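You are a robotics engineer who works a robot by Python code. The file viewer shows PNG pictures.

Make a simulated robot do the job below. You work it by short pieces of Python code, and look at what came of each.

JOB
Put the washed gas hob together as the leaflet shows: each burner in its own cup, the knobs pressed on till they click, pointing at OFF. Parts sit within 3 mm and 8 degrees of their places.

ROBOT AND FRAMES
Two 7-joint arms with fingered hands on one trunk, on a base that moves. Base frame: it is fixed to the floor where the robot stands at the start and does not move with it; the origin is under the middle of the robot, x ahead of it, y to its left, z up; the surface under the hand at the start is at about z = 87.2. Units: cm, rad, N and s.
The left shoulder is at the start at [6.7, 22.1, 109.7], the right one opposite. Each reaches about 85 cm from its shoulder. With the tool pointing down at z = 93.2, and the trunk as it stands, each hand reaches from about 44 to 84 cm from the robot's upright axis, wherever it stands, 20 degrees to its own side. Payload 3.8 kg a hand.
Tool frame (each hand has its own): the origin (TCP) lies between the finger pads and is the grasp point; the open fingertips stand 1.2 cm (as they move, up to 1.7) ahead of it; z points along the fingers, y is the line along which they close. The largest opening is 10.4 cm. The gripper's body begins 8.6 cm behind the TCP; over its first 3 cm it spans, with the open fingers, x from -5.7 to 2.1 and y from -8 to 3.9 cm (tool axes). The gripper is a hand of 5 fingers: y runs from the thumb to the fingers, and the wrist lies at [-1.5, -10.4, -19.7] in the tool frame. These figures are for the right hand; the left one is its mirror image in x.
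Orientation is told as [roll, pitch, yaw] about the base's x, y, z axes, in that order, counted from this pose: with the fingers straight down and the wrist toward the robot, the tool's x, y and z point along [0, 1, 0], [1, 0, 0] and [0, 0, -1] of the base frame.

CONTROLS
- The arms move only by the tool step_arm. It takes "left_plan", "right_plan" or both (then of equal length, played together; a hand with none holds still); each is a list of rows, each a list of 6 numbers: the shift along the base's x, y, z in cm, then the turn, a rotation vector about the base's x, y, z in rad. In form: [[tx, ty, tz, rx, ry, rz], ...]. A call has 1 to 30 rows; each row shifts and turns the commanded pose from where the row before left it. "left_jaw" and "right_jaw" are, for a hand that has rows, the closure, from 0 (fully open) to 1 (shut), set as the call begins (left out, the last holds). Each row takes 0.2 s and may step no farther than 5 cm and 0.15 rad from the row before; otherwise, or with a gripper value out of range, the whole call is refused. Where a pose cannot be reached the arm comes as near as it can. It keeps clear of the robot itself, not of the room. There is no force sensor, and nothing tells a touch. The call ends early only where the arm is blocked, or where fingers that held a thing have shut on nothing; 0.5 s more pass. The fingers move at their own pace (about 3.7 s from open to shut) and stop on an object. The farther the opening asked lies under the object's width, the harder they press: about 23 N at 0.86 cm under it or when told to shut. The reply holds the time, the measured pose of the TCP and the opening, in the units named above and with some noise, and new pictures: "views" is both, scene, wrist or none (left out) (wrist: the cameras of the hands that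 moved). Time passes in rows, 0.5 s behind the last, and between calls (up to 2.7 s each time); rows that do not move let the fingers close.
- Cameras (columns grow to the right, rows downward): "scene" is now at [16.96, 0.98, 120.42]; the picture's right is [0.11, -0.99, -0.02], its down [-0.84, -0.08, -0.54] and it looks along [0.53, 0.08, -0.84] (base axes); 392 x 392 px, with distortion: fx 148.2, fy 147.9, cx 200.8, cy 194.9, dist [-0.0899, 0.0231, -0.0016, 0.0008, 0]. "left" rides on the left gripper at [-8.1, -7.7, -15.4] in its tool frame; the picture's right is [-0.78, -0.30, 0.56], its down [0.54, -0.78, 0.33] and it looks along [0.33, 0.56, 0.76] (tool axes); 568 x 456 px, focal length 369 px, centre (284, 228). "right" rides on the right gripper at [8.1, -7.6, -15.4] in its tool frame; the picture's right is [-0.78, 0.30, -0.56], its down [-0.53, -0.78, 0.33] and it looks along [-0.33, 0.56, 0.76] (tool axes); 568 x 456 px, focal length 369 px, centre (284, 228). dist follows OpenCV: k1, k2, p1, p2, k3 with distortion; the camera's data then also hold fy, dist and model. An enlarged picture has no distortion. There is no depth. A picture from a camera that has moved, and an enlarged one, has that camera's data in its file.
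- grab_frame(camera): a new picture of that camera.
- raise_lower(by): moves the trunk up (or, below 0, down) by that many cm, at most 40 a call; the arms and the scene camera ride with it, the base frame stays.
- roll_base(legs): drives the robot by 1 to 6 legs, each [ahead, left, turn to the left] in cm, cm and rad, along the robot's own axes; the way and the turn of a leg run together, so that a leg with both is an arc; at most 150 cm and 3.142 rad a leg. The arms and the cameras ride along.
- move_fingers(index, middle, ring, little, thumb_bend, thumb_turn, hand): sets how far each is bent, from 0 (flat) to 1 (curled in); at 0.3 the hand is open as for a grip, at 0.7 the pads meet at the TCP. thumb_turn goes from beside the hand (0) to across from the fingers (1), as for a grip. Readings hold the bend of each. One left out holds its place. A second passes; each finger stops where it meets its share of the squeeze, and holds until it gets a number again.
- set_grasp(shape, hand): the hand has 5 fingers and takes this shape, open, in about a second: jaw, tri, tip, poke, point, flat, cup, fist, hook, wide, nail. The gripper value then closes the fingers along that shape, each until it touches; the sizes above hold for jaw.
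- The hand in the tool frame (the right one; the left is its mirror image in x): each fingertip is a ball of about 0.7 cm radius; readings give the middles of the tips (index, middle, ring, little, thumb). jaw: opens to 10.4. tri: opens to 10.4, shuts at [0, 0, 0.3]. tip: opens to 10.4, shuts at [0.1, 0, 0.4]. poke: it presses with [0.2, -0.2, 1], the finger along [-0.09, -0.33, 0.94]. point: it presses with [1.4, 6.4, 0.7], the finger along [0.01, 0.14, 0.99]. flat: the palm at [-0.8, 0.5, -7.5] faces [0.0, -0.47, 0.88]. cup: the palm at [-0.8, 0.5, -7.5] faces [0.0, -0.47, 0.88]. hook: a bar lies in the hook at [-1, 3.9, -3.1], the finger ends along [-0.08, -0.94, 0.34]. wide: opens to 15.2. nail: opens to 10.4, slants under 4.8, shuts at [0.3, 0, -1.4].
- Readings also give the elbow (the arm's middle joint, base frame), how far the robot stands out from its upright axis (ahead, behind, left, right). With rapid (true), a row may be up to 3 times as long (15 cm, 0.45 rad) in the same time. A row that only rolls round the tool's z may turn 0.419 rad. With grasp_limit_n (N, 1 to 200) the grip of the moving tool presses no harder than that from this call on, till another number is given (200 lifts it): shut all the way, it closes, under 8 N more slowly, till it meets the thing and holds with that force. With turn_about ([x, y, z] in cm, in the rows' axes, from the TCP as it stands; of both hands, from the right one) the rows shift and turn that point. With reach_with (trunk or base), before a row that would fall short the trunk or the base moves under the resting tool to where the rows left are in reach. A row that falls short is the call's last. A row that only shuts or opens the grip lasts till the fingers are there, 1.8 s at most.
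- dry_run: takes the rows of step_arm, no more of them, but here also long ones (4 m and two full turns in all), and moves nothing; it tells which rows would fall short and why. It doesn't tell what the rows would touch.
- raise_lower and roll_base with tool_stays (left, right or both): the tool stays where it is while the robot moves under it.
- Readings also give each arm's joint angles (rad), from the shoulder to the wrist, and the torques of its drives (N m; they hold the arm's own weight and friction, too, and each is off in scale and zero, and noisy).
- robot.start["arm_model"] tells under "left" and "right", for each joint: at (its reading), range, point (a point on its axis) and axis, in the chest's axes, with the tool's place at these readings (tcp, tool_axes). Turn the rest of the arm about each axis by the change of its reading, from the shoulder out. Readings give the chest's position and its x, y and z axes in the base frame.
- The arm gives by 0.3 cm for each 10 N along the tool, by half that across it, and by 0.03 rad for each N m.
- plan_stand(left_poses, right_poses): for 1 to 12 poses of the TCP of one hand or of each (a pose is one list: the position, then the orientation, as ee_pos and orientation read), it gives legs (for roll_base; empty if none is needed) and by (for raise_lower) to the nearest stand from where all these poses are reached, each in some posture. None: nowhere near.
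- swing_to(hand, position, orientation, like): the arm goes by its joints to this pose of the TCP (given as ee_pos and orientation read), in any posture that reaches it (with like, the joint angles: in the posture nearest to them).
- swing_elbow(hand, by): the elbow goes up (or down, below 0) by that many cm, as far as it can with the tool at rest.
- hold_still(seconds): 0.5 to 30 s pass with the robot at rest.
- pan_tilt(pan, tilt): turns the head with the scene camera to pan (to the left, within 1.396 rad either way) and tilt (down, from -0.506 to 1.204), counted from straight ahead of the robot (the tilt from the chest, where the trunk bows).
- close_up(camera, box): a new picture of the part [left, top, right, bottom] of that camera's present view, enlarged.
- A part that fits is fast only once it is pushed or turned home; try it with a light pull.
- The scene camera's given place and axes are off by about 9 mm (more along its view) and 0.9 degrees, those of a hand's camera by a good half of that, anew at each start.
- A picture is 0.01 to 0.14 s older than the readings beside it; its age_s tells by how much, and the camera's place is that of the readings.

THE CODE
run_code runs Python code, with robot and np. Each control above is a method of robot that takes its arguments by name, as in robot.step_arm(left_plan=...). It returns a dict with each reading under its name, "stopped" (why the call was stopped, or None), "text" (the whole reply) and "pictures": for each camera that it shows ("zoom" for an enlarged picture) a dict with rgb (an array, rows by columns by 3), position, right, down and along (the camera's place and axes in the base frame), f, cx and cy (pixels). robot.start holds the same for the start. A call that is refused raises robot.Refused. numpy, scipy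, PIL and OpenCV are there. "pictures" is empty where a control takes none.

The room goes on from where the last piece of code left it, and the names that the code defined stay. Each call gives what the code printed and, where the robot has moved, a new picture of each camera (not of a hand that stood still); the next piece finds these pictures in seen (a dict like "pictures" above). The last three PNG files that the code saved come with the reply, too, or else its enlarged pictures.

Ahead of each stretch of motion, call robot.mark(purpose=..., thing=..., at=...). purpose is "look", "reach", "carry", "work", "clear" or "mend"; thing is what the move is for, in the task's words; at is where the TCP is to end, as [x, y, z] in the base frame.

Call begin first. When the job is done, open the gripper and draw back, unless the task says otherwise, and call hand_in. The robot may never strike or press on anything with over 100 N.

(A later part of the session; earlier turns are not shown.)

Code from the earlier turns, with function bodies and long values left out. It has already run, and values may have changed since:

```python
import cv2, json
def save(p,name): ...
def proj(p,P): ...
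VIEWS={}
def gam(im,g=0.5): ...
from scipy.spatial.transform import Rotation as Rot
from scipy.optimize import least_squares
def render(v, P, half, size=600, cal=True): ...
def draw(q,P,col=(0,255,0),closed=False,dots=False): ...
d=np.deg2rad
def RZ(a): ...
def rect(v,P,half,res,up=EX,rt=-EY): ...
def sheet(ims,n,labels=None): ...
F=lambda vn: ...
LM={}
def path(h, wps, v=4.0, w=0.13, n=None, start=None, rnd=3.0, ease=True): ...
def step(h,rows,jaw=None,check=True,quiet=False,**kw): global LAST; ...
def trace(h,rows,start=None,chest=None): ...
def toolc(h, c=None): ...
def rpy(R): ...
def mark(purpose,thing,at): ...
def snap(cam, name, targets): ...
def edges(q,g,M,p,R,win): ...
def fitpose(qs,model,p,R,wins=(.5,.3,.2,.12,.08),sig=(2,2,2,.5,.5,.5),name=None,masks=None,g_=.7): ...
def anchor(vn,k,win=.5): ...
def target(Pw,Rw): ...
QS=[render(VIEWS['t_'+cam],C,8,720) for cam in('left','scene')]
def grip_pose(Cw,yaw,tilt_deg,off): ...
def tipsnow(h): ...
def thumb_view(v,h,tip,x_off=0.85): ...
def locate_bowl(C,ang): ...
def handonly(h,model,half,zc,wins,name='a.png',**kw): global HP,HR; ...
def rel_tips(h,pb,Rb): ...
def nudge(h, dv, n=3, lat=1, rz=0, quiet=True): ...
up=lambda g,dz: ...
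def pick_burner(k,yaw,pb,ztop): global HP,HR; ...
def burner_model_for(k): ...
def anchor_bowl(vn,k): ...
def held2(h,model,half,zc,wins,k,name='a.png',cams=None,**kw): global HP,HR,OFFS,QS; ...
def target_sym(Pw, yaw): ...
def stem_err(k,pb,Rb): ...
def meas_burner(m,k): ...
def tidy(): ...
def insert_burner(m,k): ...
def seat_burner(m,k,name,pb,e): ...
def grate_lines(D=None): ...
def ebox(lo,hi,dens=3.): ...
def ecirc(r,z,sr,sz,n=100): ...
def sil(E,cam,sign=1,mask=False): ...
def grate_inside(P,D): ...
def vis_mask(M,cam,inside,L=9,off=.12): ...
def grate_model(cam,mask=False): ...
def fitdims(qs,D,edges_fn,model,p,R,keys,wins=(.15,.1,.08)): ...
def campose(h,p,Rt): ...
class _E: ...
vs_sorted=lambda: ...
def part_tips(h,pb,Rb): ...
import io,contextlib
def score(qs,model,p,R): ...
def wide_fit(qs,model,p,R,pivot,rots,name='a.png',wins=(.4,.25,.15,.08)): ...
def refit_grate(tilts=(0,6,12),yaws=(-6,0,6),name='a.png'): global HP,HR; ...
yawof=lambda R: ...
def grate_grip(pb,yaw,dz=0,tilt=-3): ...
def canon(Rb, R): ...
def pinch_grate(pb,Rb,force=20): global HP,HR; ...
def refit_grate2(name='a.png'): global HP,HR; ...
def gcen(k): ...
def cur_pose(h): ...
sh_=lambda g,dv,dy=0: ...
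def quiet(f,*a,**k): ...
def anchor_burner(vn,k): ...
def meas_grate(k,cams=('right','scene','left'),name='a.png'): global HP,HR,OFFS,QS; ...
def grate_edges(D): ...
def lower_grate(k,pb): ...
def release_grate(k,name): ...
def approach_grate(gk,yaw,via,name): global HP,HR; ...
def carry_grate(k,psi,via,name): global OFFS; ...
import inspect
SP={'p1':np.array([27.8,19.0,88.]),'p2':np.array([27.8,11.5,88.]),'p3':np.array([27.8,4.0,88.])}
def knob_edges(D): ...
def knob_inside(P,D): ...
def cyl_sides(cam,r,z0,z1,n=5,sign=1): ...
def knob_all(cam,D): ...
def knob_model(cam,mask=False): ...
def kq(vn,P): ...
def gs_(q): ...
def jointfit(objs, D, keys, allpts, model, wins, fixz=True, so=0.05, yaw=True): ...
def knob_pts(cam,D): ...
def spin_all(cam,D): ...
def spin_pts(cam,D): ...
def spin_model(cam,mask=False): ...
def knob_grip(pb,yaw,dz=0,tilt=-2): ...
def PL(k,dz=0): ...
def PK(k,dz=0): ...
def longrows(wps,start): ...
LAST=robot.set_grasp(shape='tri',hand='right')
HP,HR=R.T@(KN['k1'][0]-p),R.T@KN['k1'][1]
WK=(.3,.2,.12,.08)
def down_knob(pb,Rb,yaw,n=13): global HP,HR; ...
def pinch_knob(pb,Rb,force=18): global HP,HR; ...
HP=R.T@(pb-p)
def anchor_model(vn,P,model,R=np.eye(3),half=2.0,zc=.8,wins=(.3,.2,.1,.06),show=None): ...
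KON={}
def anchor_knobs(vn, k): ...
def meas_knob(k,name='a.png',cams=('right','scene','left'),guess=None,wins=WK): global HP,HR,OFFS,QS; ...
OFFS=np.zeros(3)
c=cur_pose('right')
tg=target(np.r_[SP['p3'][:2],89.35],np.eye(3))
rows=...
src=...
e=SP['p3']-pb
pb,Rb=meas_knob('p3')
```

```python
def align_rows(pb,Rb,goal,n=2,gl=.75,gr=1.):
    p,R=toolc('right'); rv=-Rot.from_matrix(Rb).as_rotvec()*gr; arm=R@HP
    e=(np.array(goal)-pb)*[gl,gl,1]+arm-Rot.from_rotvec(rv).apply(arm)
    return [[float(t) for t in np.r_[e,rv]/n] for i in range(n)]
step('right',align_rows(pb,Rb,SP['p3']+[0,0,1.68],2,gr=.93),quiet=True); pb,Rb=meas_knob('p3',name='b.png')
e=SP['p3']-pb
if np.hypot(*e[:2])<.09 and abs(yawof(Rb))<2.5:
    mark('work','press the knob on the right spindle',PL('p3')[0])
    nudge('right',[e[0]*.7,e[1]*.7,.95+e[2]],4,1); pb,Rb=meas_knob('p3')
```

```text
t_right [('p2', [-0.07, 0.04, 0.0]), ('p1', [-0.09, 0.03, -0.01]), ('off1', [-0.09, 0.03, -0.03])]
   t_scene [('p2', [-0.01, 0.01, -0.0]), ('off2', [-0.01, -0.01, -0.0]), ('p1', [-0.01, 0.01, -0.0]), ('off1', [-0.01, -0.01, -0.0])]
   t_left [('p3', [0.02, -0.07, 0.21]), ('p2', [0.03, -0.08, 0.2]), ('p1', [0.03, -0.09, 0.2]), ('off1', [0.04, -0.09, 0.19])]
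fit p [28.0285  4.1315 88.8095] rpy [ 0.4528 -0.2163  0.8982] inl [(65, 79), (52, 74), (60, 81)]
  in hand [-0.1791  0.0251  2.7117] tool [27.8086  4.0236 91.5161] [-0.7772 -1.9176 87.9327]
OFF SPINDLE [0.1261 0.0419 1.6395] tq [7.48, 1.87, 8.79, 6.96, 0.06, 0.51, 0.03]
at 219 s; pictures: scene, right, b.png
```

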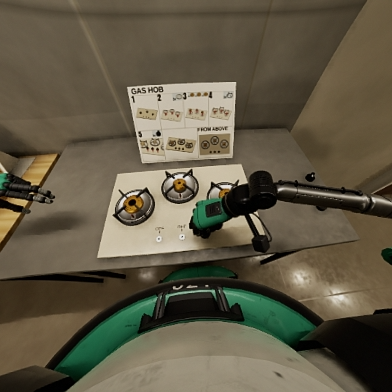

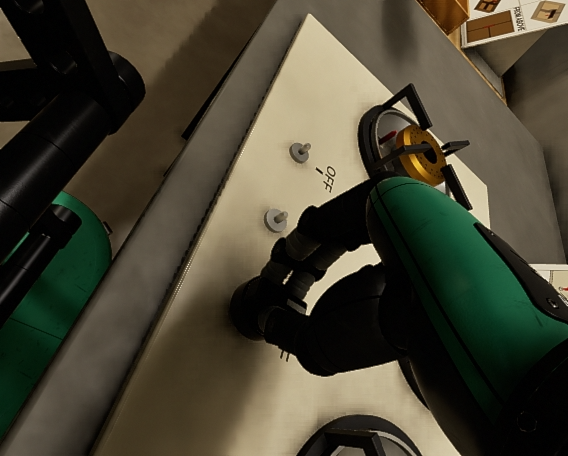

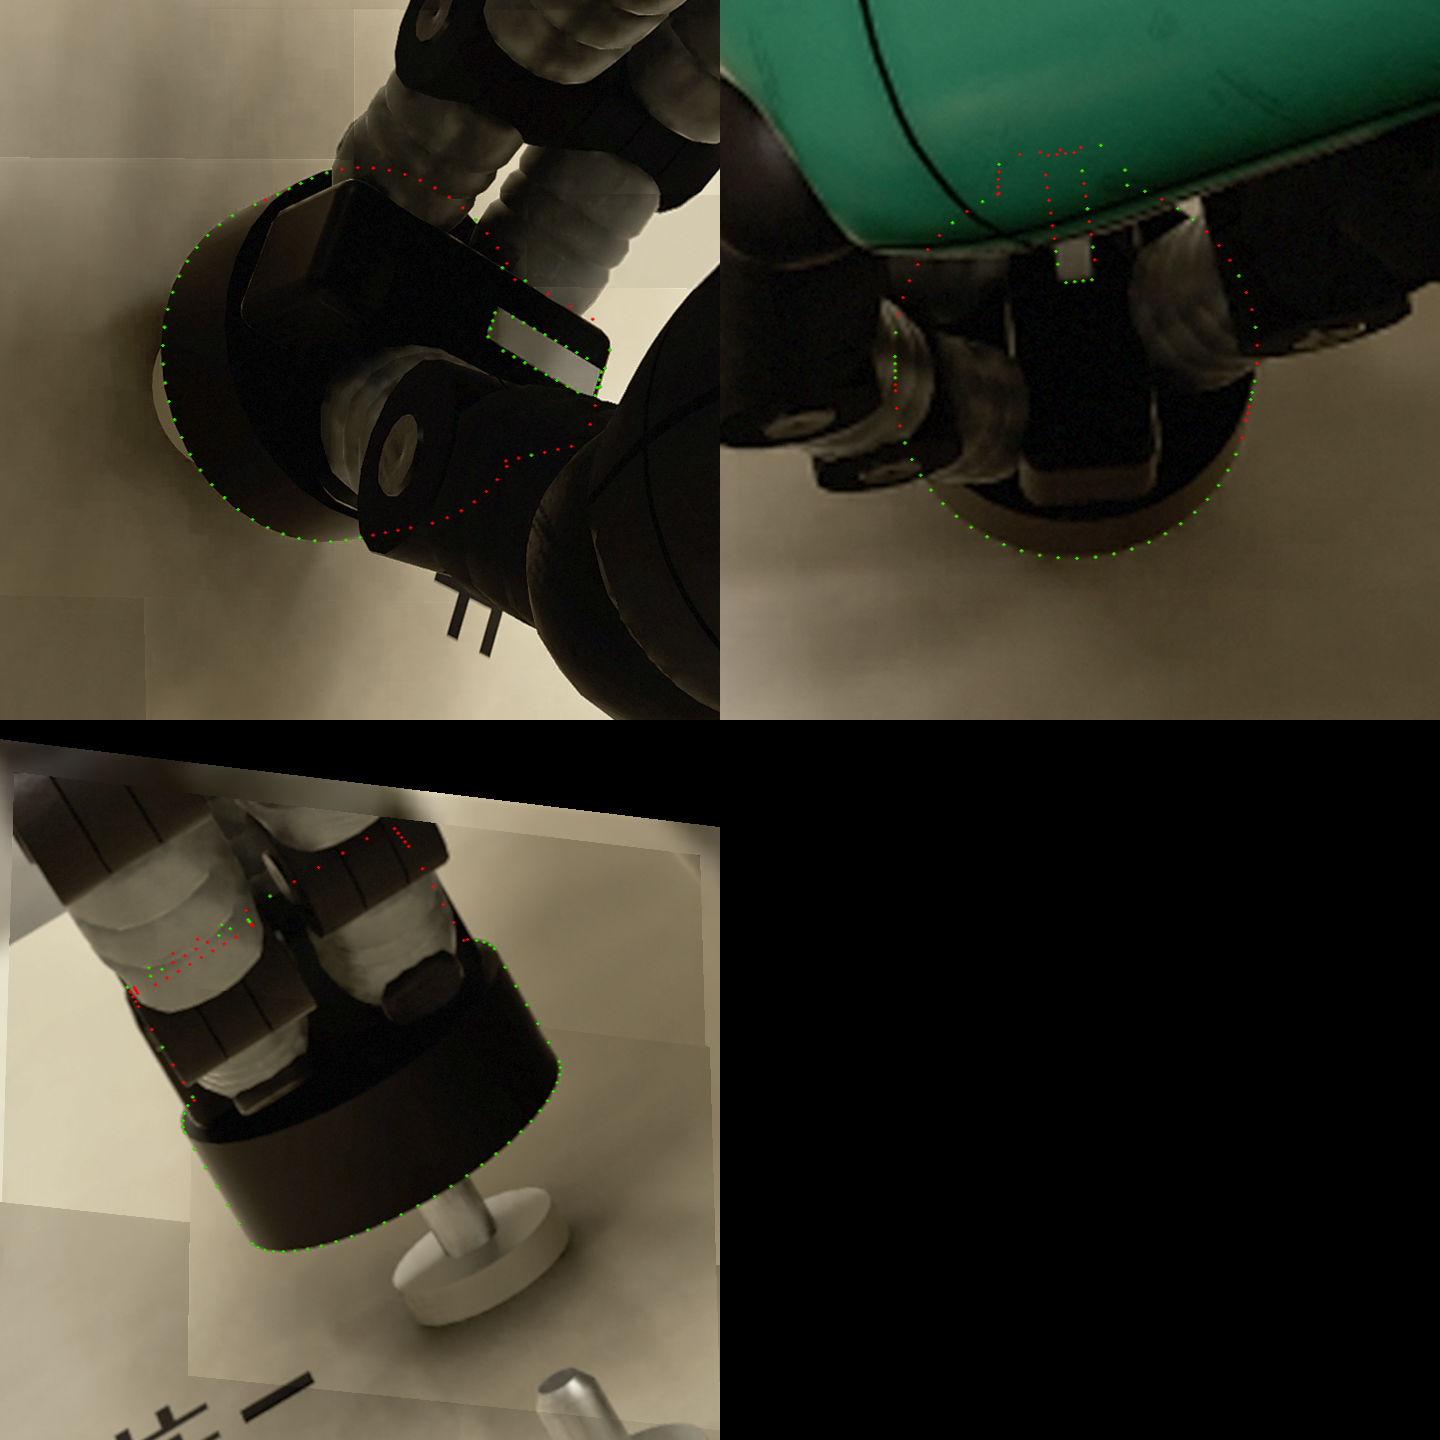

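```python
mark('work','press the knob on the right spindle',PL('p3')[0])
e=SP['p3']-pb
step('right',[[float(e[0]*.8),float(e[1]*.8),-.02,0,0,0],[0,0,-.08,0,0,0],[0,0,-.15,0,0,0],[0,0,-.2,0,0,0],[0,0,-.2,0,0,0]],quiet=True); pb,Rb=meas_knob('p3',wins=(.5,)+WK); print(LAST['right_fingertips'])
```

```text
t_right [('p2', [0.01, 0.03, 0.03]), ('p1', [0.0, 0.03, 0.03]), ('off1', [0.01, 0.01, 0.02])]
   t_scene [('p2', [-0.0, 0.01, 0.0]), ('off2', [-0.0, -0.0, -0.0]), ('p1', [-0.0, 0.01, 0.0]), ('off1', [-0.0, -0.01, -0.0])]
   t_left [('p2', [0.03, -0.08, 0.21]), ('p1', [0.02, -0.09, 0.2]), ('off1', [0.04, -0.09, 0.18])]
fit p [27.9429  4.1613 88.2294] rpy [-0.4702  0.1849  0.73  ] inl [(69, 88), (56, 74), (64, 87)]
  in hand [-0.1189 -0.0384  2.6444] tool [27.7838  4.118  90.8717] [-0.8386 -1.8832 88.1424]
OFF SPINDLE [0.0405 0.0718 1.0594] tq [7.95, 2.17, 7.41, 5.7, 0.03, 0.81, -0.08]
[[0.8, 1.17, 0.34], [-0.92, 1.09, 0.45], [-2.47, -0.37, -6.56], [-3.75, -0.57, -7.16], [-0.08, -1.2, 0.33]]
at 220 s; pictures: scene, right, a.png
```

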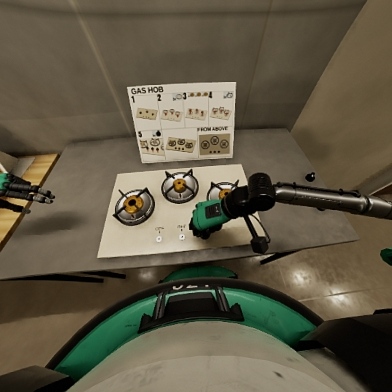

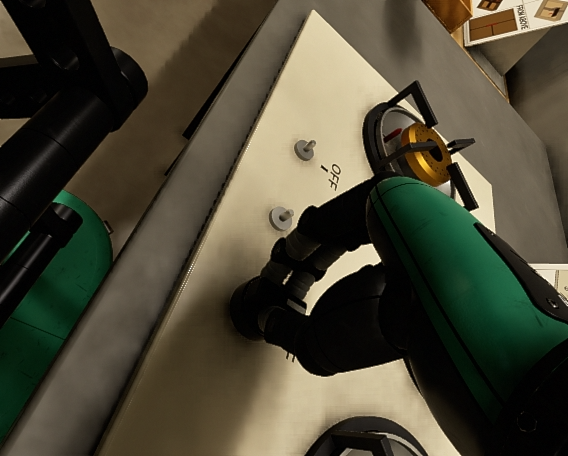

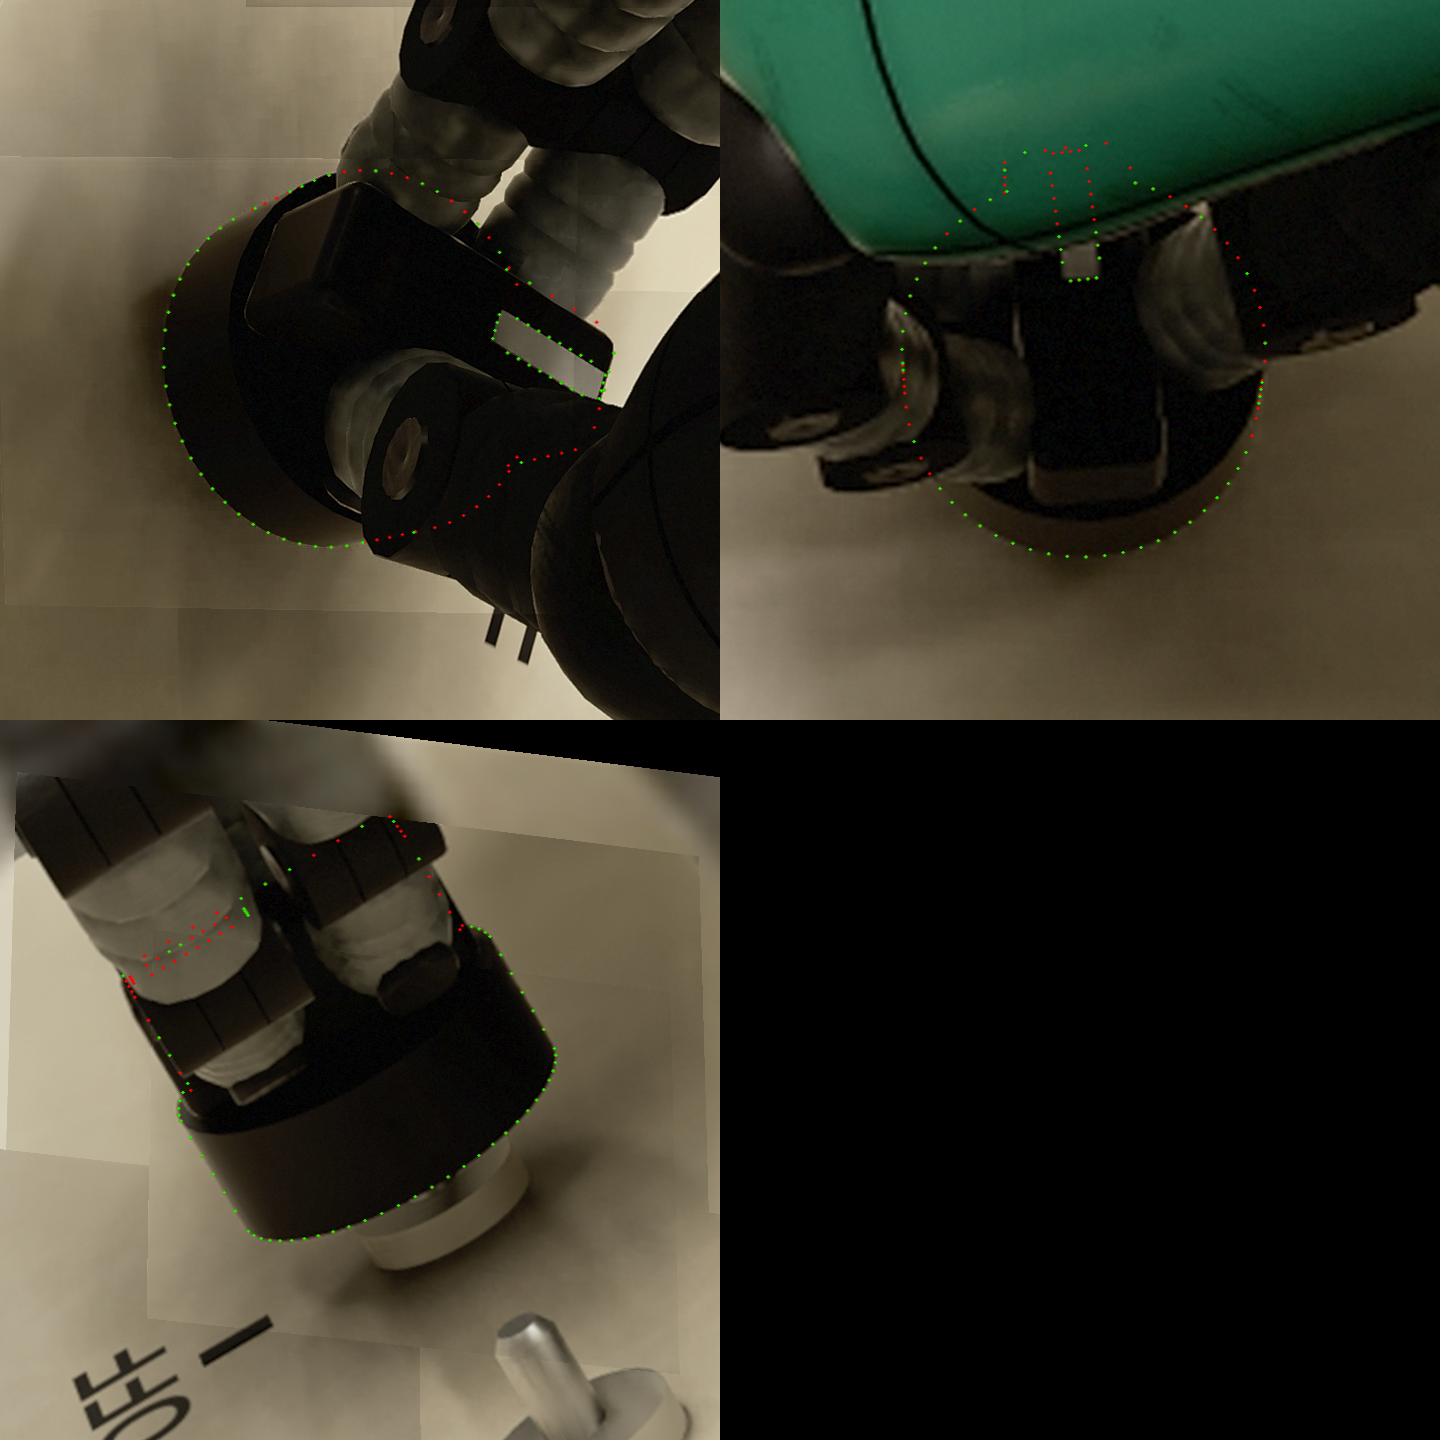

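```python
nudge('right',[-.02,-.06,-1.0],6,2); pb,Rb=meas_knob('p3',wins=(.5,)+WK); print(LAST['right_fingertips']); print(LAST['text'][:1500])
```

```text
t_right [('p2', [0.07, 0.01, 0.05]), ('p1', [0.06, 0.02, 0.05]), ('off1', [0.07, -0.0, 0.04])]
   t_scene [('p2', [-0.0, 0.01, 0.0]), ('off2', [-0.0, -0.01, -0.0]), ('p1', [-0.0, 0.01, 0.0]), ('off1', [-0.0, -0.01, -0.0])]
   t_left [('p2', [0.02, -0.08, 0.2]), ('p1', [0.03, -0.09, 0.2]), ('off1', [0.04, -0.09, 0.19])]
fit p [27.9062  4.1053 87.5754] rpy [ 0.1096 -0.0012 -4.3522] inl [(59, 84), (47, 75), (48, 74)]
  in hand [-0.0933 -0.0493  2.549 ] tool [27.7662  4.069  90.1224] [-1.0219 -2.0281 88.1269]
OFF SPINDLE [0.0038 0.0158 0.4054] tq [6.63, 1.8, 4.88, 5.29, 0.24, 0.17, 0.14]
[[0.8, 1.17, 0.34], [-0.93, 0.95, 0.41], [-2.47, -0.37, -6.56], [-3.75, -0.57, -7.16], [0.02, -1.2, 0.26]]
time: 222.0
left_ee_pos: [37.88, 55.14, 98.42]
left_orientation: [0.003, -0.347, -1.432]
left_finger_gap: 9.46
left_shape: tri
left_bend: [0.34, 0.34, 0.95, 0.96, 0.33, 0.98]
left_fingertips: [[-0.9, 5.39, 0.38], [0.88, 5.39, 0.38], [2.53, -0.68, -5.57], [3.7, -0.99, -6.22], [-0.07, -5.53, 0.27]]
left_joint angles: [0.986, 1.529, -1.257, 1.234, 2.625, -1.539, -1.925]
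left_joint torques: [8.17, 8.03, 7.16, -0.94, 0.84, -0.27, 0.01]
left_elbow: [8.16, 59.12, 122.98]
right_ee_pos: [27.76, 4.25, 90.19]
right_orientation: [-0.017, -0.032, 1.537]
right_finger_gap: 0.85
right_shape: tri
right_bend: [0.68, 0.68, 1.0, 1.0, 0.67, 1.0]
right_fingertips: [[0.8, 1.17, 0.34], [-0.93, 0.95, 0.41], [-2.47, -0.37, -6.56], [-3.75, -0.57, -7.16], [0.02, -1.2, 0.26]]
right_joint angles: [0.813, 1.031, -1.323, 2.358, 1.154, -0.871, -0.328]
right_joint torques: [6.63, 1.8, 4.88, 5.29, 0.24, 0.17, 0.14]
right_elbow: [17.31, -37.78, 112.99]
right joints allow a turn about the tool's z of: [0.524, -3.491]
trunk travel left (down, up): [-32.1, 13.5]
robot x, y, heading: [1.61, 7.94, 0.003]
stands out: [42.0, 32.4, 69.4, 52.0]
chest position: [0.57, 7.98, 124.88]
chest axes: [[0.9987, 0.0008, -0.0501], [-0.0008, 1.0, 0.0001], [0.0501, -0.0001, 0.9987]]
head pan, tilt: [-0.099, 0.951]
at 222 s; pictures: scene, right, a.png
```

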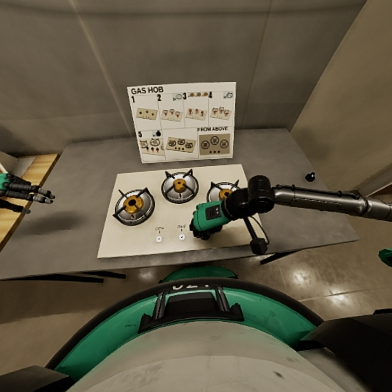

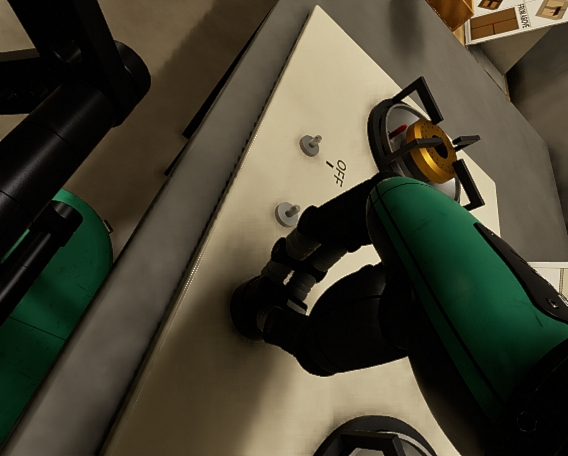

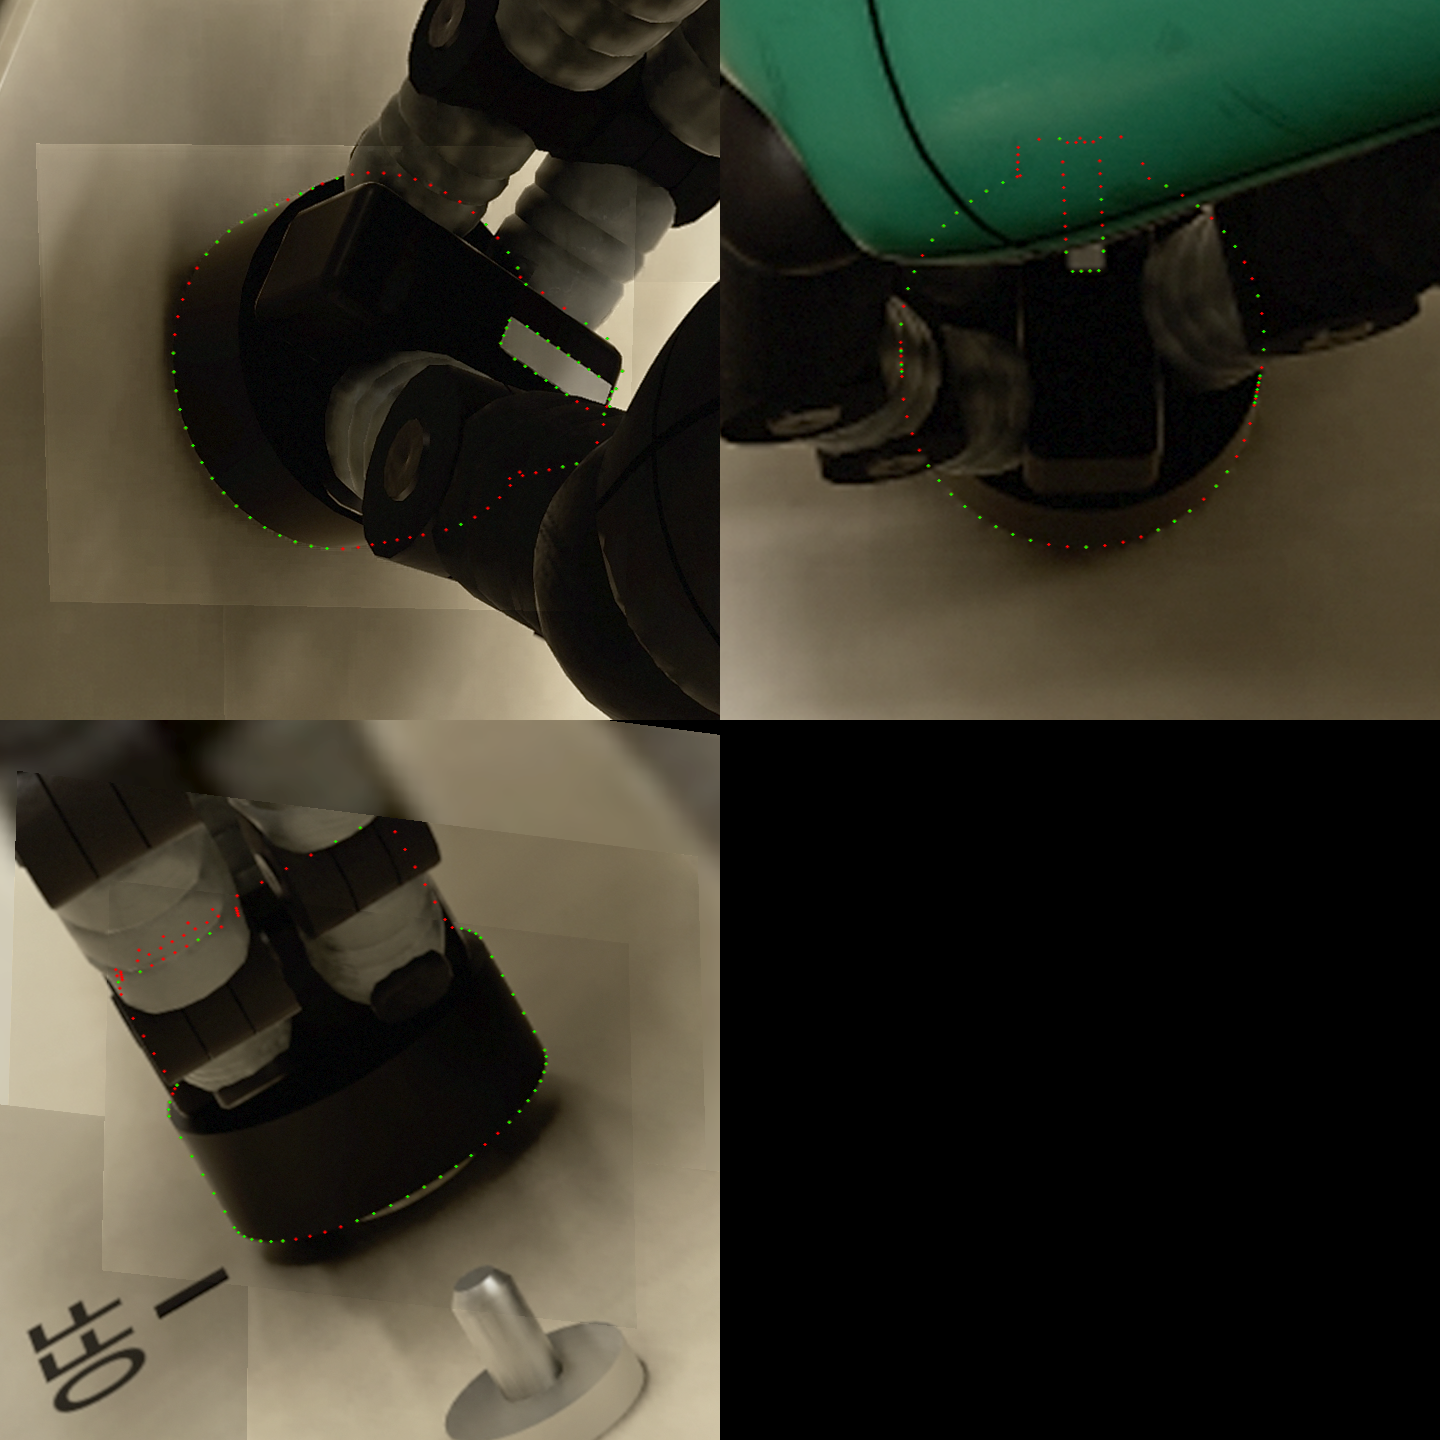

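```python
a=float(d(4.2)/2)
step('right',[[0,0,0,0,0,a],[0,0,0,0,0,a],[0,0,-.2,0,0,0],[0,0,-.2,0,0,0]],quiet=True); pb,Rb=meas_knob('p3',guess=(pb,RZ(d(-2)))); print(LAST['right_fingertips'])
```

```text
t_right [('p2', [0.07, -0.05, -0.01]), ('p1', [0.05, -0.02, 0.0])]
   t_scene [('p2', [-0.0, 0.02, 0.0]), ('off2', [-0.0, -0.0, -0.0]), ('p1', [-0.0, 0.01, 0.0]), ('off1', [-0.0, -0.0, -0.0])]
   t_left [('p2', [-0.07, 0.02, -0.04]), ('off3', [-0.06, 0.01, -0.04]), ('off2', [-0.06, 0.01, -0.04]), ('p1', [-0.06, 0.02, -0.03])]
fit p [27.9   4.11 87.59] rpy [-0.3114  0.1198 -6.8949] inl [(55, 85), (37, 72), (59, 77)]
  in hand [ 0.0073 -0.1267  2.4829] tool [27.8714  4.1426 90.0757] [-0.8028 -2.148  91.8797]
OFF SPINDLE [-0.0024  0.0204  0.42  ] tq [4.06, 1.55, 1.21, 2.8, -0.02, -0.3, -0.06]
[[0.85, 1.08, 0.34], [-0.81, 1.05, 0.28], [-2.47, -0.37, -6.56], [-3.75, -0.57, -7.16], [0.14, -1.23, 0.32]]
at 223 s; pictures: scene, right, a.png
```

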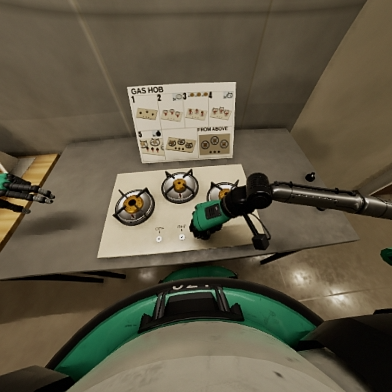

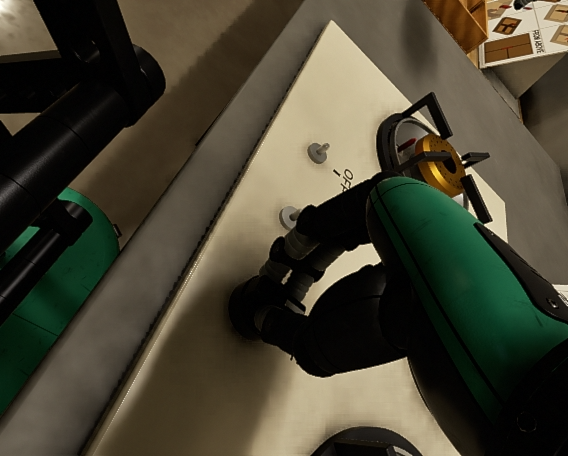

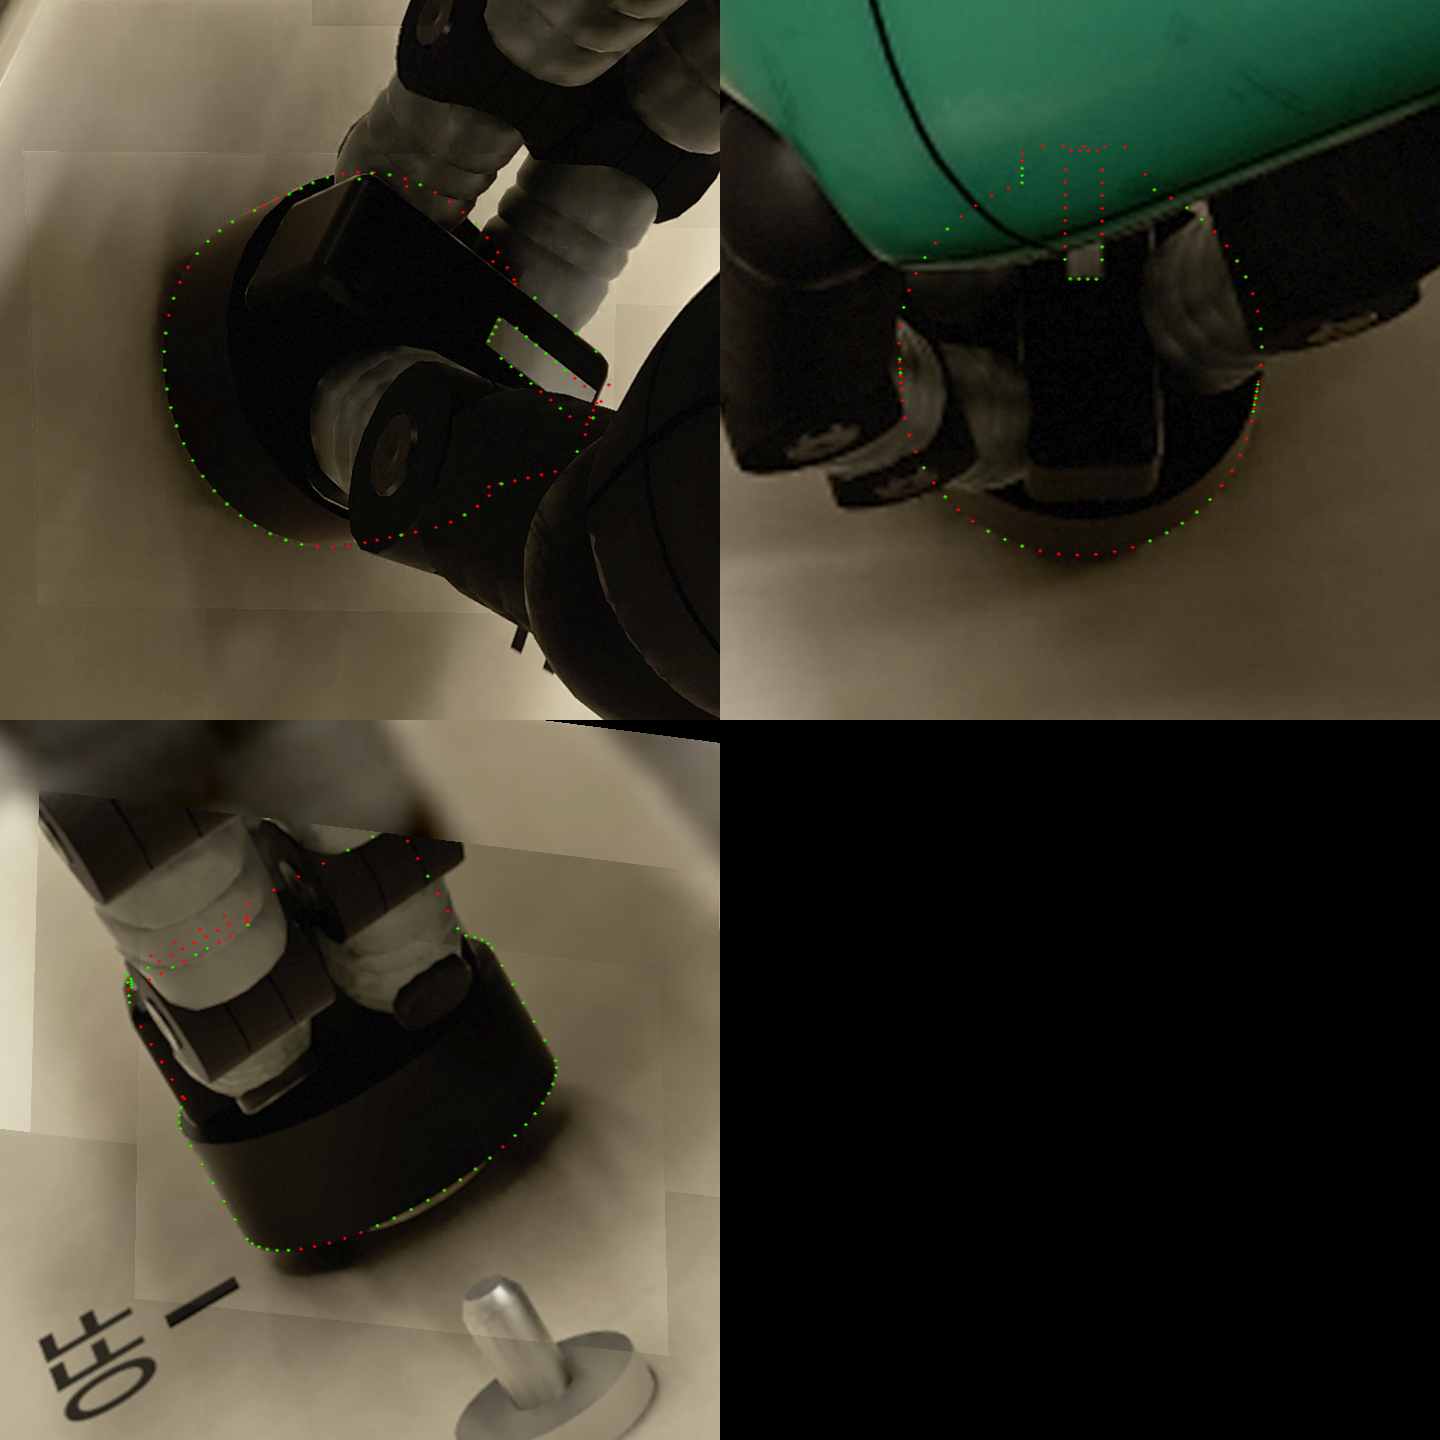

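```python
def topview(vn,P,half=2.4,res=140,g=.45):
    im,have,W=rect(VIEWS[vn],np.array(P,float),half,res); return gam(im,g)
C=SP['p3']+[0,0,.4+2.82]
for cam in ('right','scene'):
    ex=VIEWS['t_'+cam]['ex']; snap(cam,'u_'+cam,[(C,2.2)])['ex']=ex
ims=[topview('u_right',C),topview('u_scene',C)]
for im in ims:
    n=(im.shape[0]-1)//2; cv2.line(im,(n,0),(n,2*n),(0,255,0),1); cv2.line(im,(0,n),(2*n,n),(0,255,0),1)
save(sheet(ims,2),'a.png')
```

```text
at 223 s; pictures: a.png
```

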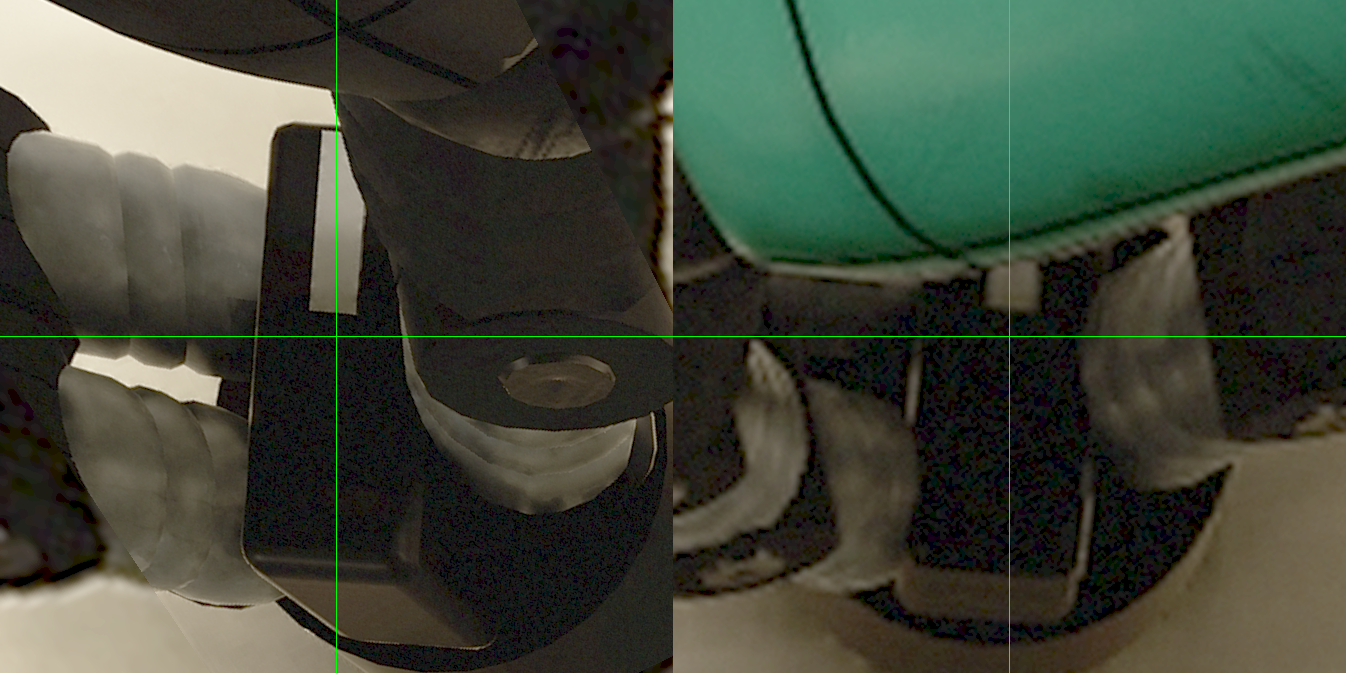

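```python
mark('work','light pull on the right knob',toolc('right')[0]+[0,0,.45])
a=float(-d(3.6)/2)
step('right',[[0,0,.2,0,0,a],[0,0,.2,0,0,a],[0,0,.2,0,0,0],[0,0,.15,0,0,0],[0,0,.15,0,0,0],[0,0,.15,0,0,0]],jaw=1.0,grasp_limit_n=4)
pb,Rb=meas_knob('p3',guess=(SP['p3']+[0,0,.5],RZ(d(-4))))
```

```text
t 224.7 stopped None | base [1.61, 7.94, 0.003] chest [0.62, 8.02, 124.87]
right [27.7, 4.04, 90.4] [-0.97 -2.23 88.52] gap 0.72 tri [0.66, 0.66, 1.0, 1.0, 0.68, 1.0]
  tips [[0.89, 1.2, 0.41], [-0.93, 1.1, 0.36], [-2.53, -0.53, -6.3], [-3.77, -0.56, -6.92], [-0.08, -1.26, 0.28]]
  q [0.813, 1.035, -1.318, 2.361, 1.169, -0.873, -0.34] tq [8.33, 1.55, 7.93, 8.43, 0.41, 0.62, 0.17] elbow [17.35, -37.85, 112.74]
["right joints allow a turn about the tool's z of: [0.524, -3.491]"]
   t_right [('p2', [0.04, -0.06, -0.03]), ('p1', [0.04, -0.05, -0.04]), ('off1', [0.06, -0.07, -0.04])]
   t_scene [('p2', [-0.0, 0.02, 0.0]), ('off2', [-0.0, 0.0, -0.0]), ('p1', [-0.0, 0.01, 0.0]), ('off1', [-0.0, 0.0, -0.0])]
   t_left [('p2', [-0.06, 0.01, -0.03]), ('off3', [-0.06, 0.01, -0.03]), ('off2', [-0.05, 0.01, -0.03]), ('p1', [-0.06, 0.02, -0.03])]
fit p [27.9061  4.0968 87.5771] rpy [ 0.0257  0.0846 -4.4334] inl [(61, 82), (36, 66), (54, 79)]
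  in hand [-0.1498 -0.0397  2.7843] tool [27.7153  4.0377 90.3585] [-0.8105 -2.1331 88.5483]
OFF SPINDLE [0.0037 0.0073 0.4071] tq [8.33, 1.55, 7.93, 8.43, 0.41, 0.62, 0.17]
at 225 s; pictures: scene, right, a.png
```

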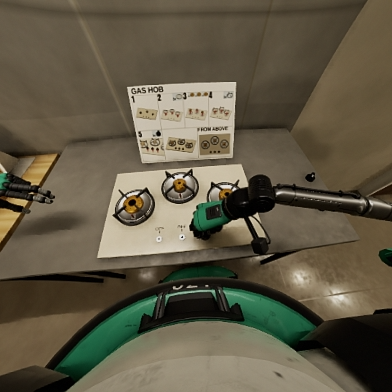

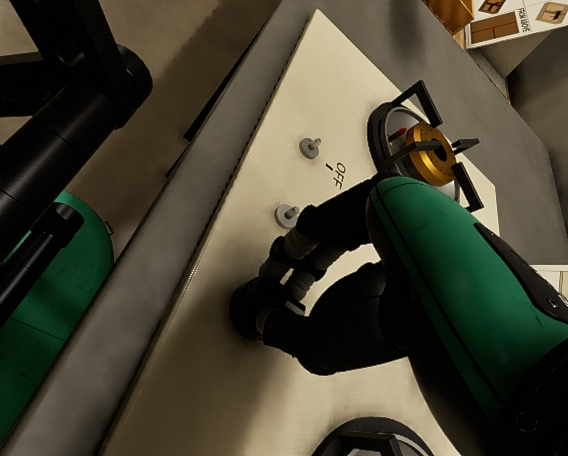

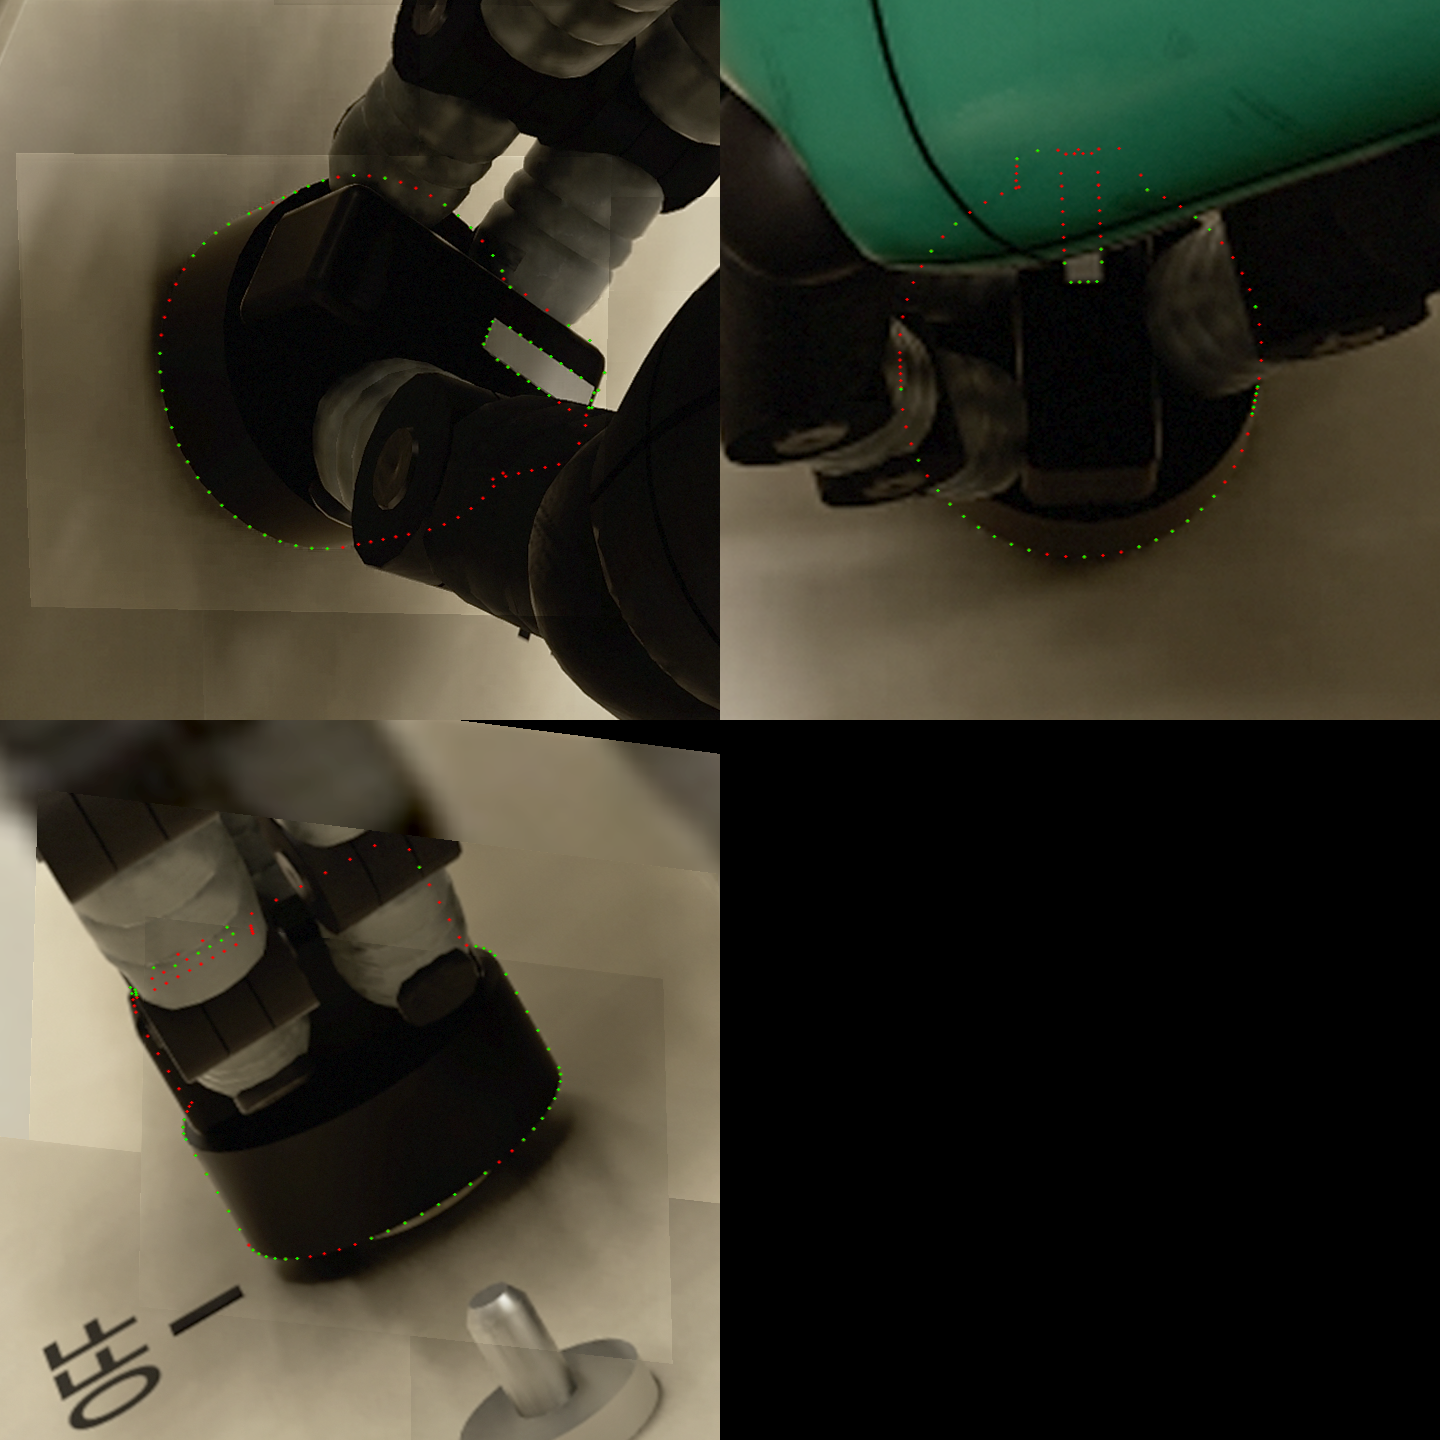

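```python
step('right',[[0,0,.13,0,0,0],[0,0,.13,0,0,0]])
pb,Rb=meas_knob('p3',guess=(SP['p3']+[0,0,.5],RZ(d(-4))))
```

```text
t 225.4 stopped None | base [1.6, 7.94, 0.003] chest [0.59, 8.01, 124.87]
right [27.74, 4.12, 90.55] [-0.97 -2.23 88.58] gap 0.84 tri [0.66, 0.66, 1.0, 1.0, 0.67, 1.0]
  tips [[0.89, 1.2, 0.41], [-0.93, 1.1, 0.36], [-2.53, -0.53, -6.3], [-3.68, -0.73, -6.85], [0.0, -1.21, 0.29]]
  q [0.819, 1.035, -1.314, 2.365, 1.175, -0.878, -0.339] tq [9.66, 1.91, 9.96, 7.6, 0.33, 0.87, 0.08] elbow [16.87, -37.78, 112.76]
["right joints allow a turn about the tool's z of: [0.524, -3.491]"]
   t_right [('p2', [0.0, -0.03, -0.02]), ('p1', [0.0, -0.02, -0.03]), ('off1', [0.01, -0.04, -0.04])]
   t_scene [('p2', [-0.01, 0.01, -0.0]), ('off2', [-0.01, -0.0, -0.0]), ('p1', [-0.01, 0.01, -0.0]), ('off1', [-0.01, -0.01, -0.0])]
   t_left [('p2', [-0.07, 0.01, -0.03]), ('off3', [-0.07, 0.01, -0.04]), ('off2', [-0.06, 0.01, -0.04]), ('p1', [-0.07, 0.01, -0.03])]
fit p [27.9031  4.0994 87.5696] rpy [ 0.3598  0.2784 -2.8484] inl [(63, 81), (49, 64), (53, 76)]
  in hand [-0.1604 -0.0702  3.0456] tool [27.6935  4.0581 90.6128] [-0.9046 -2.1958 88.6073]
OFF SPINDLE [0.0007 0.0099 0.3996] tq [9.66, 1.91, 9.96, 7.6, 0.33, 0.87, 0.08]
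at 225 s; pictures: scene, a.png
```

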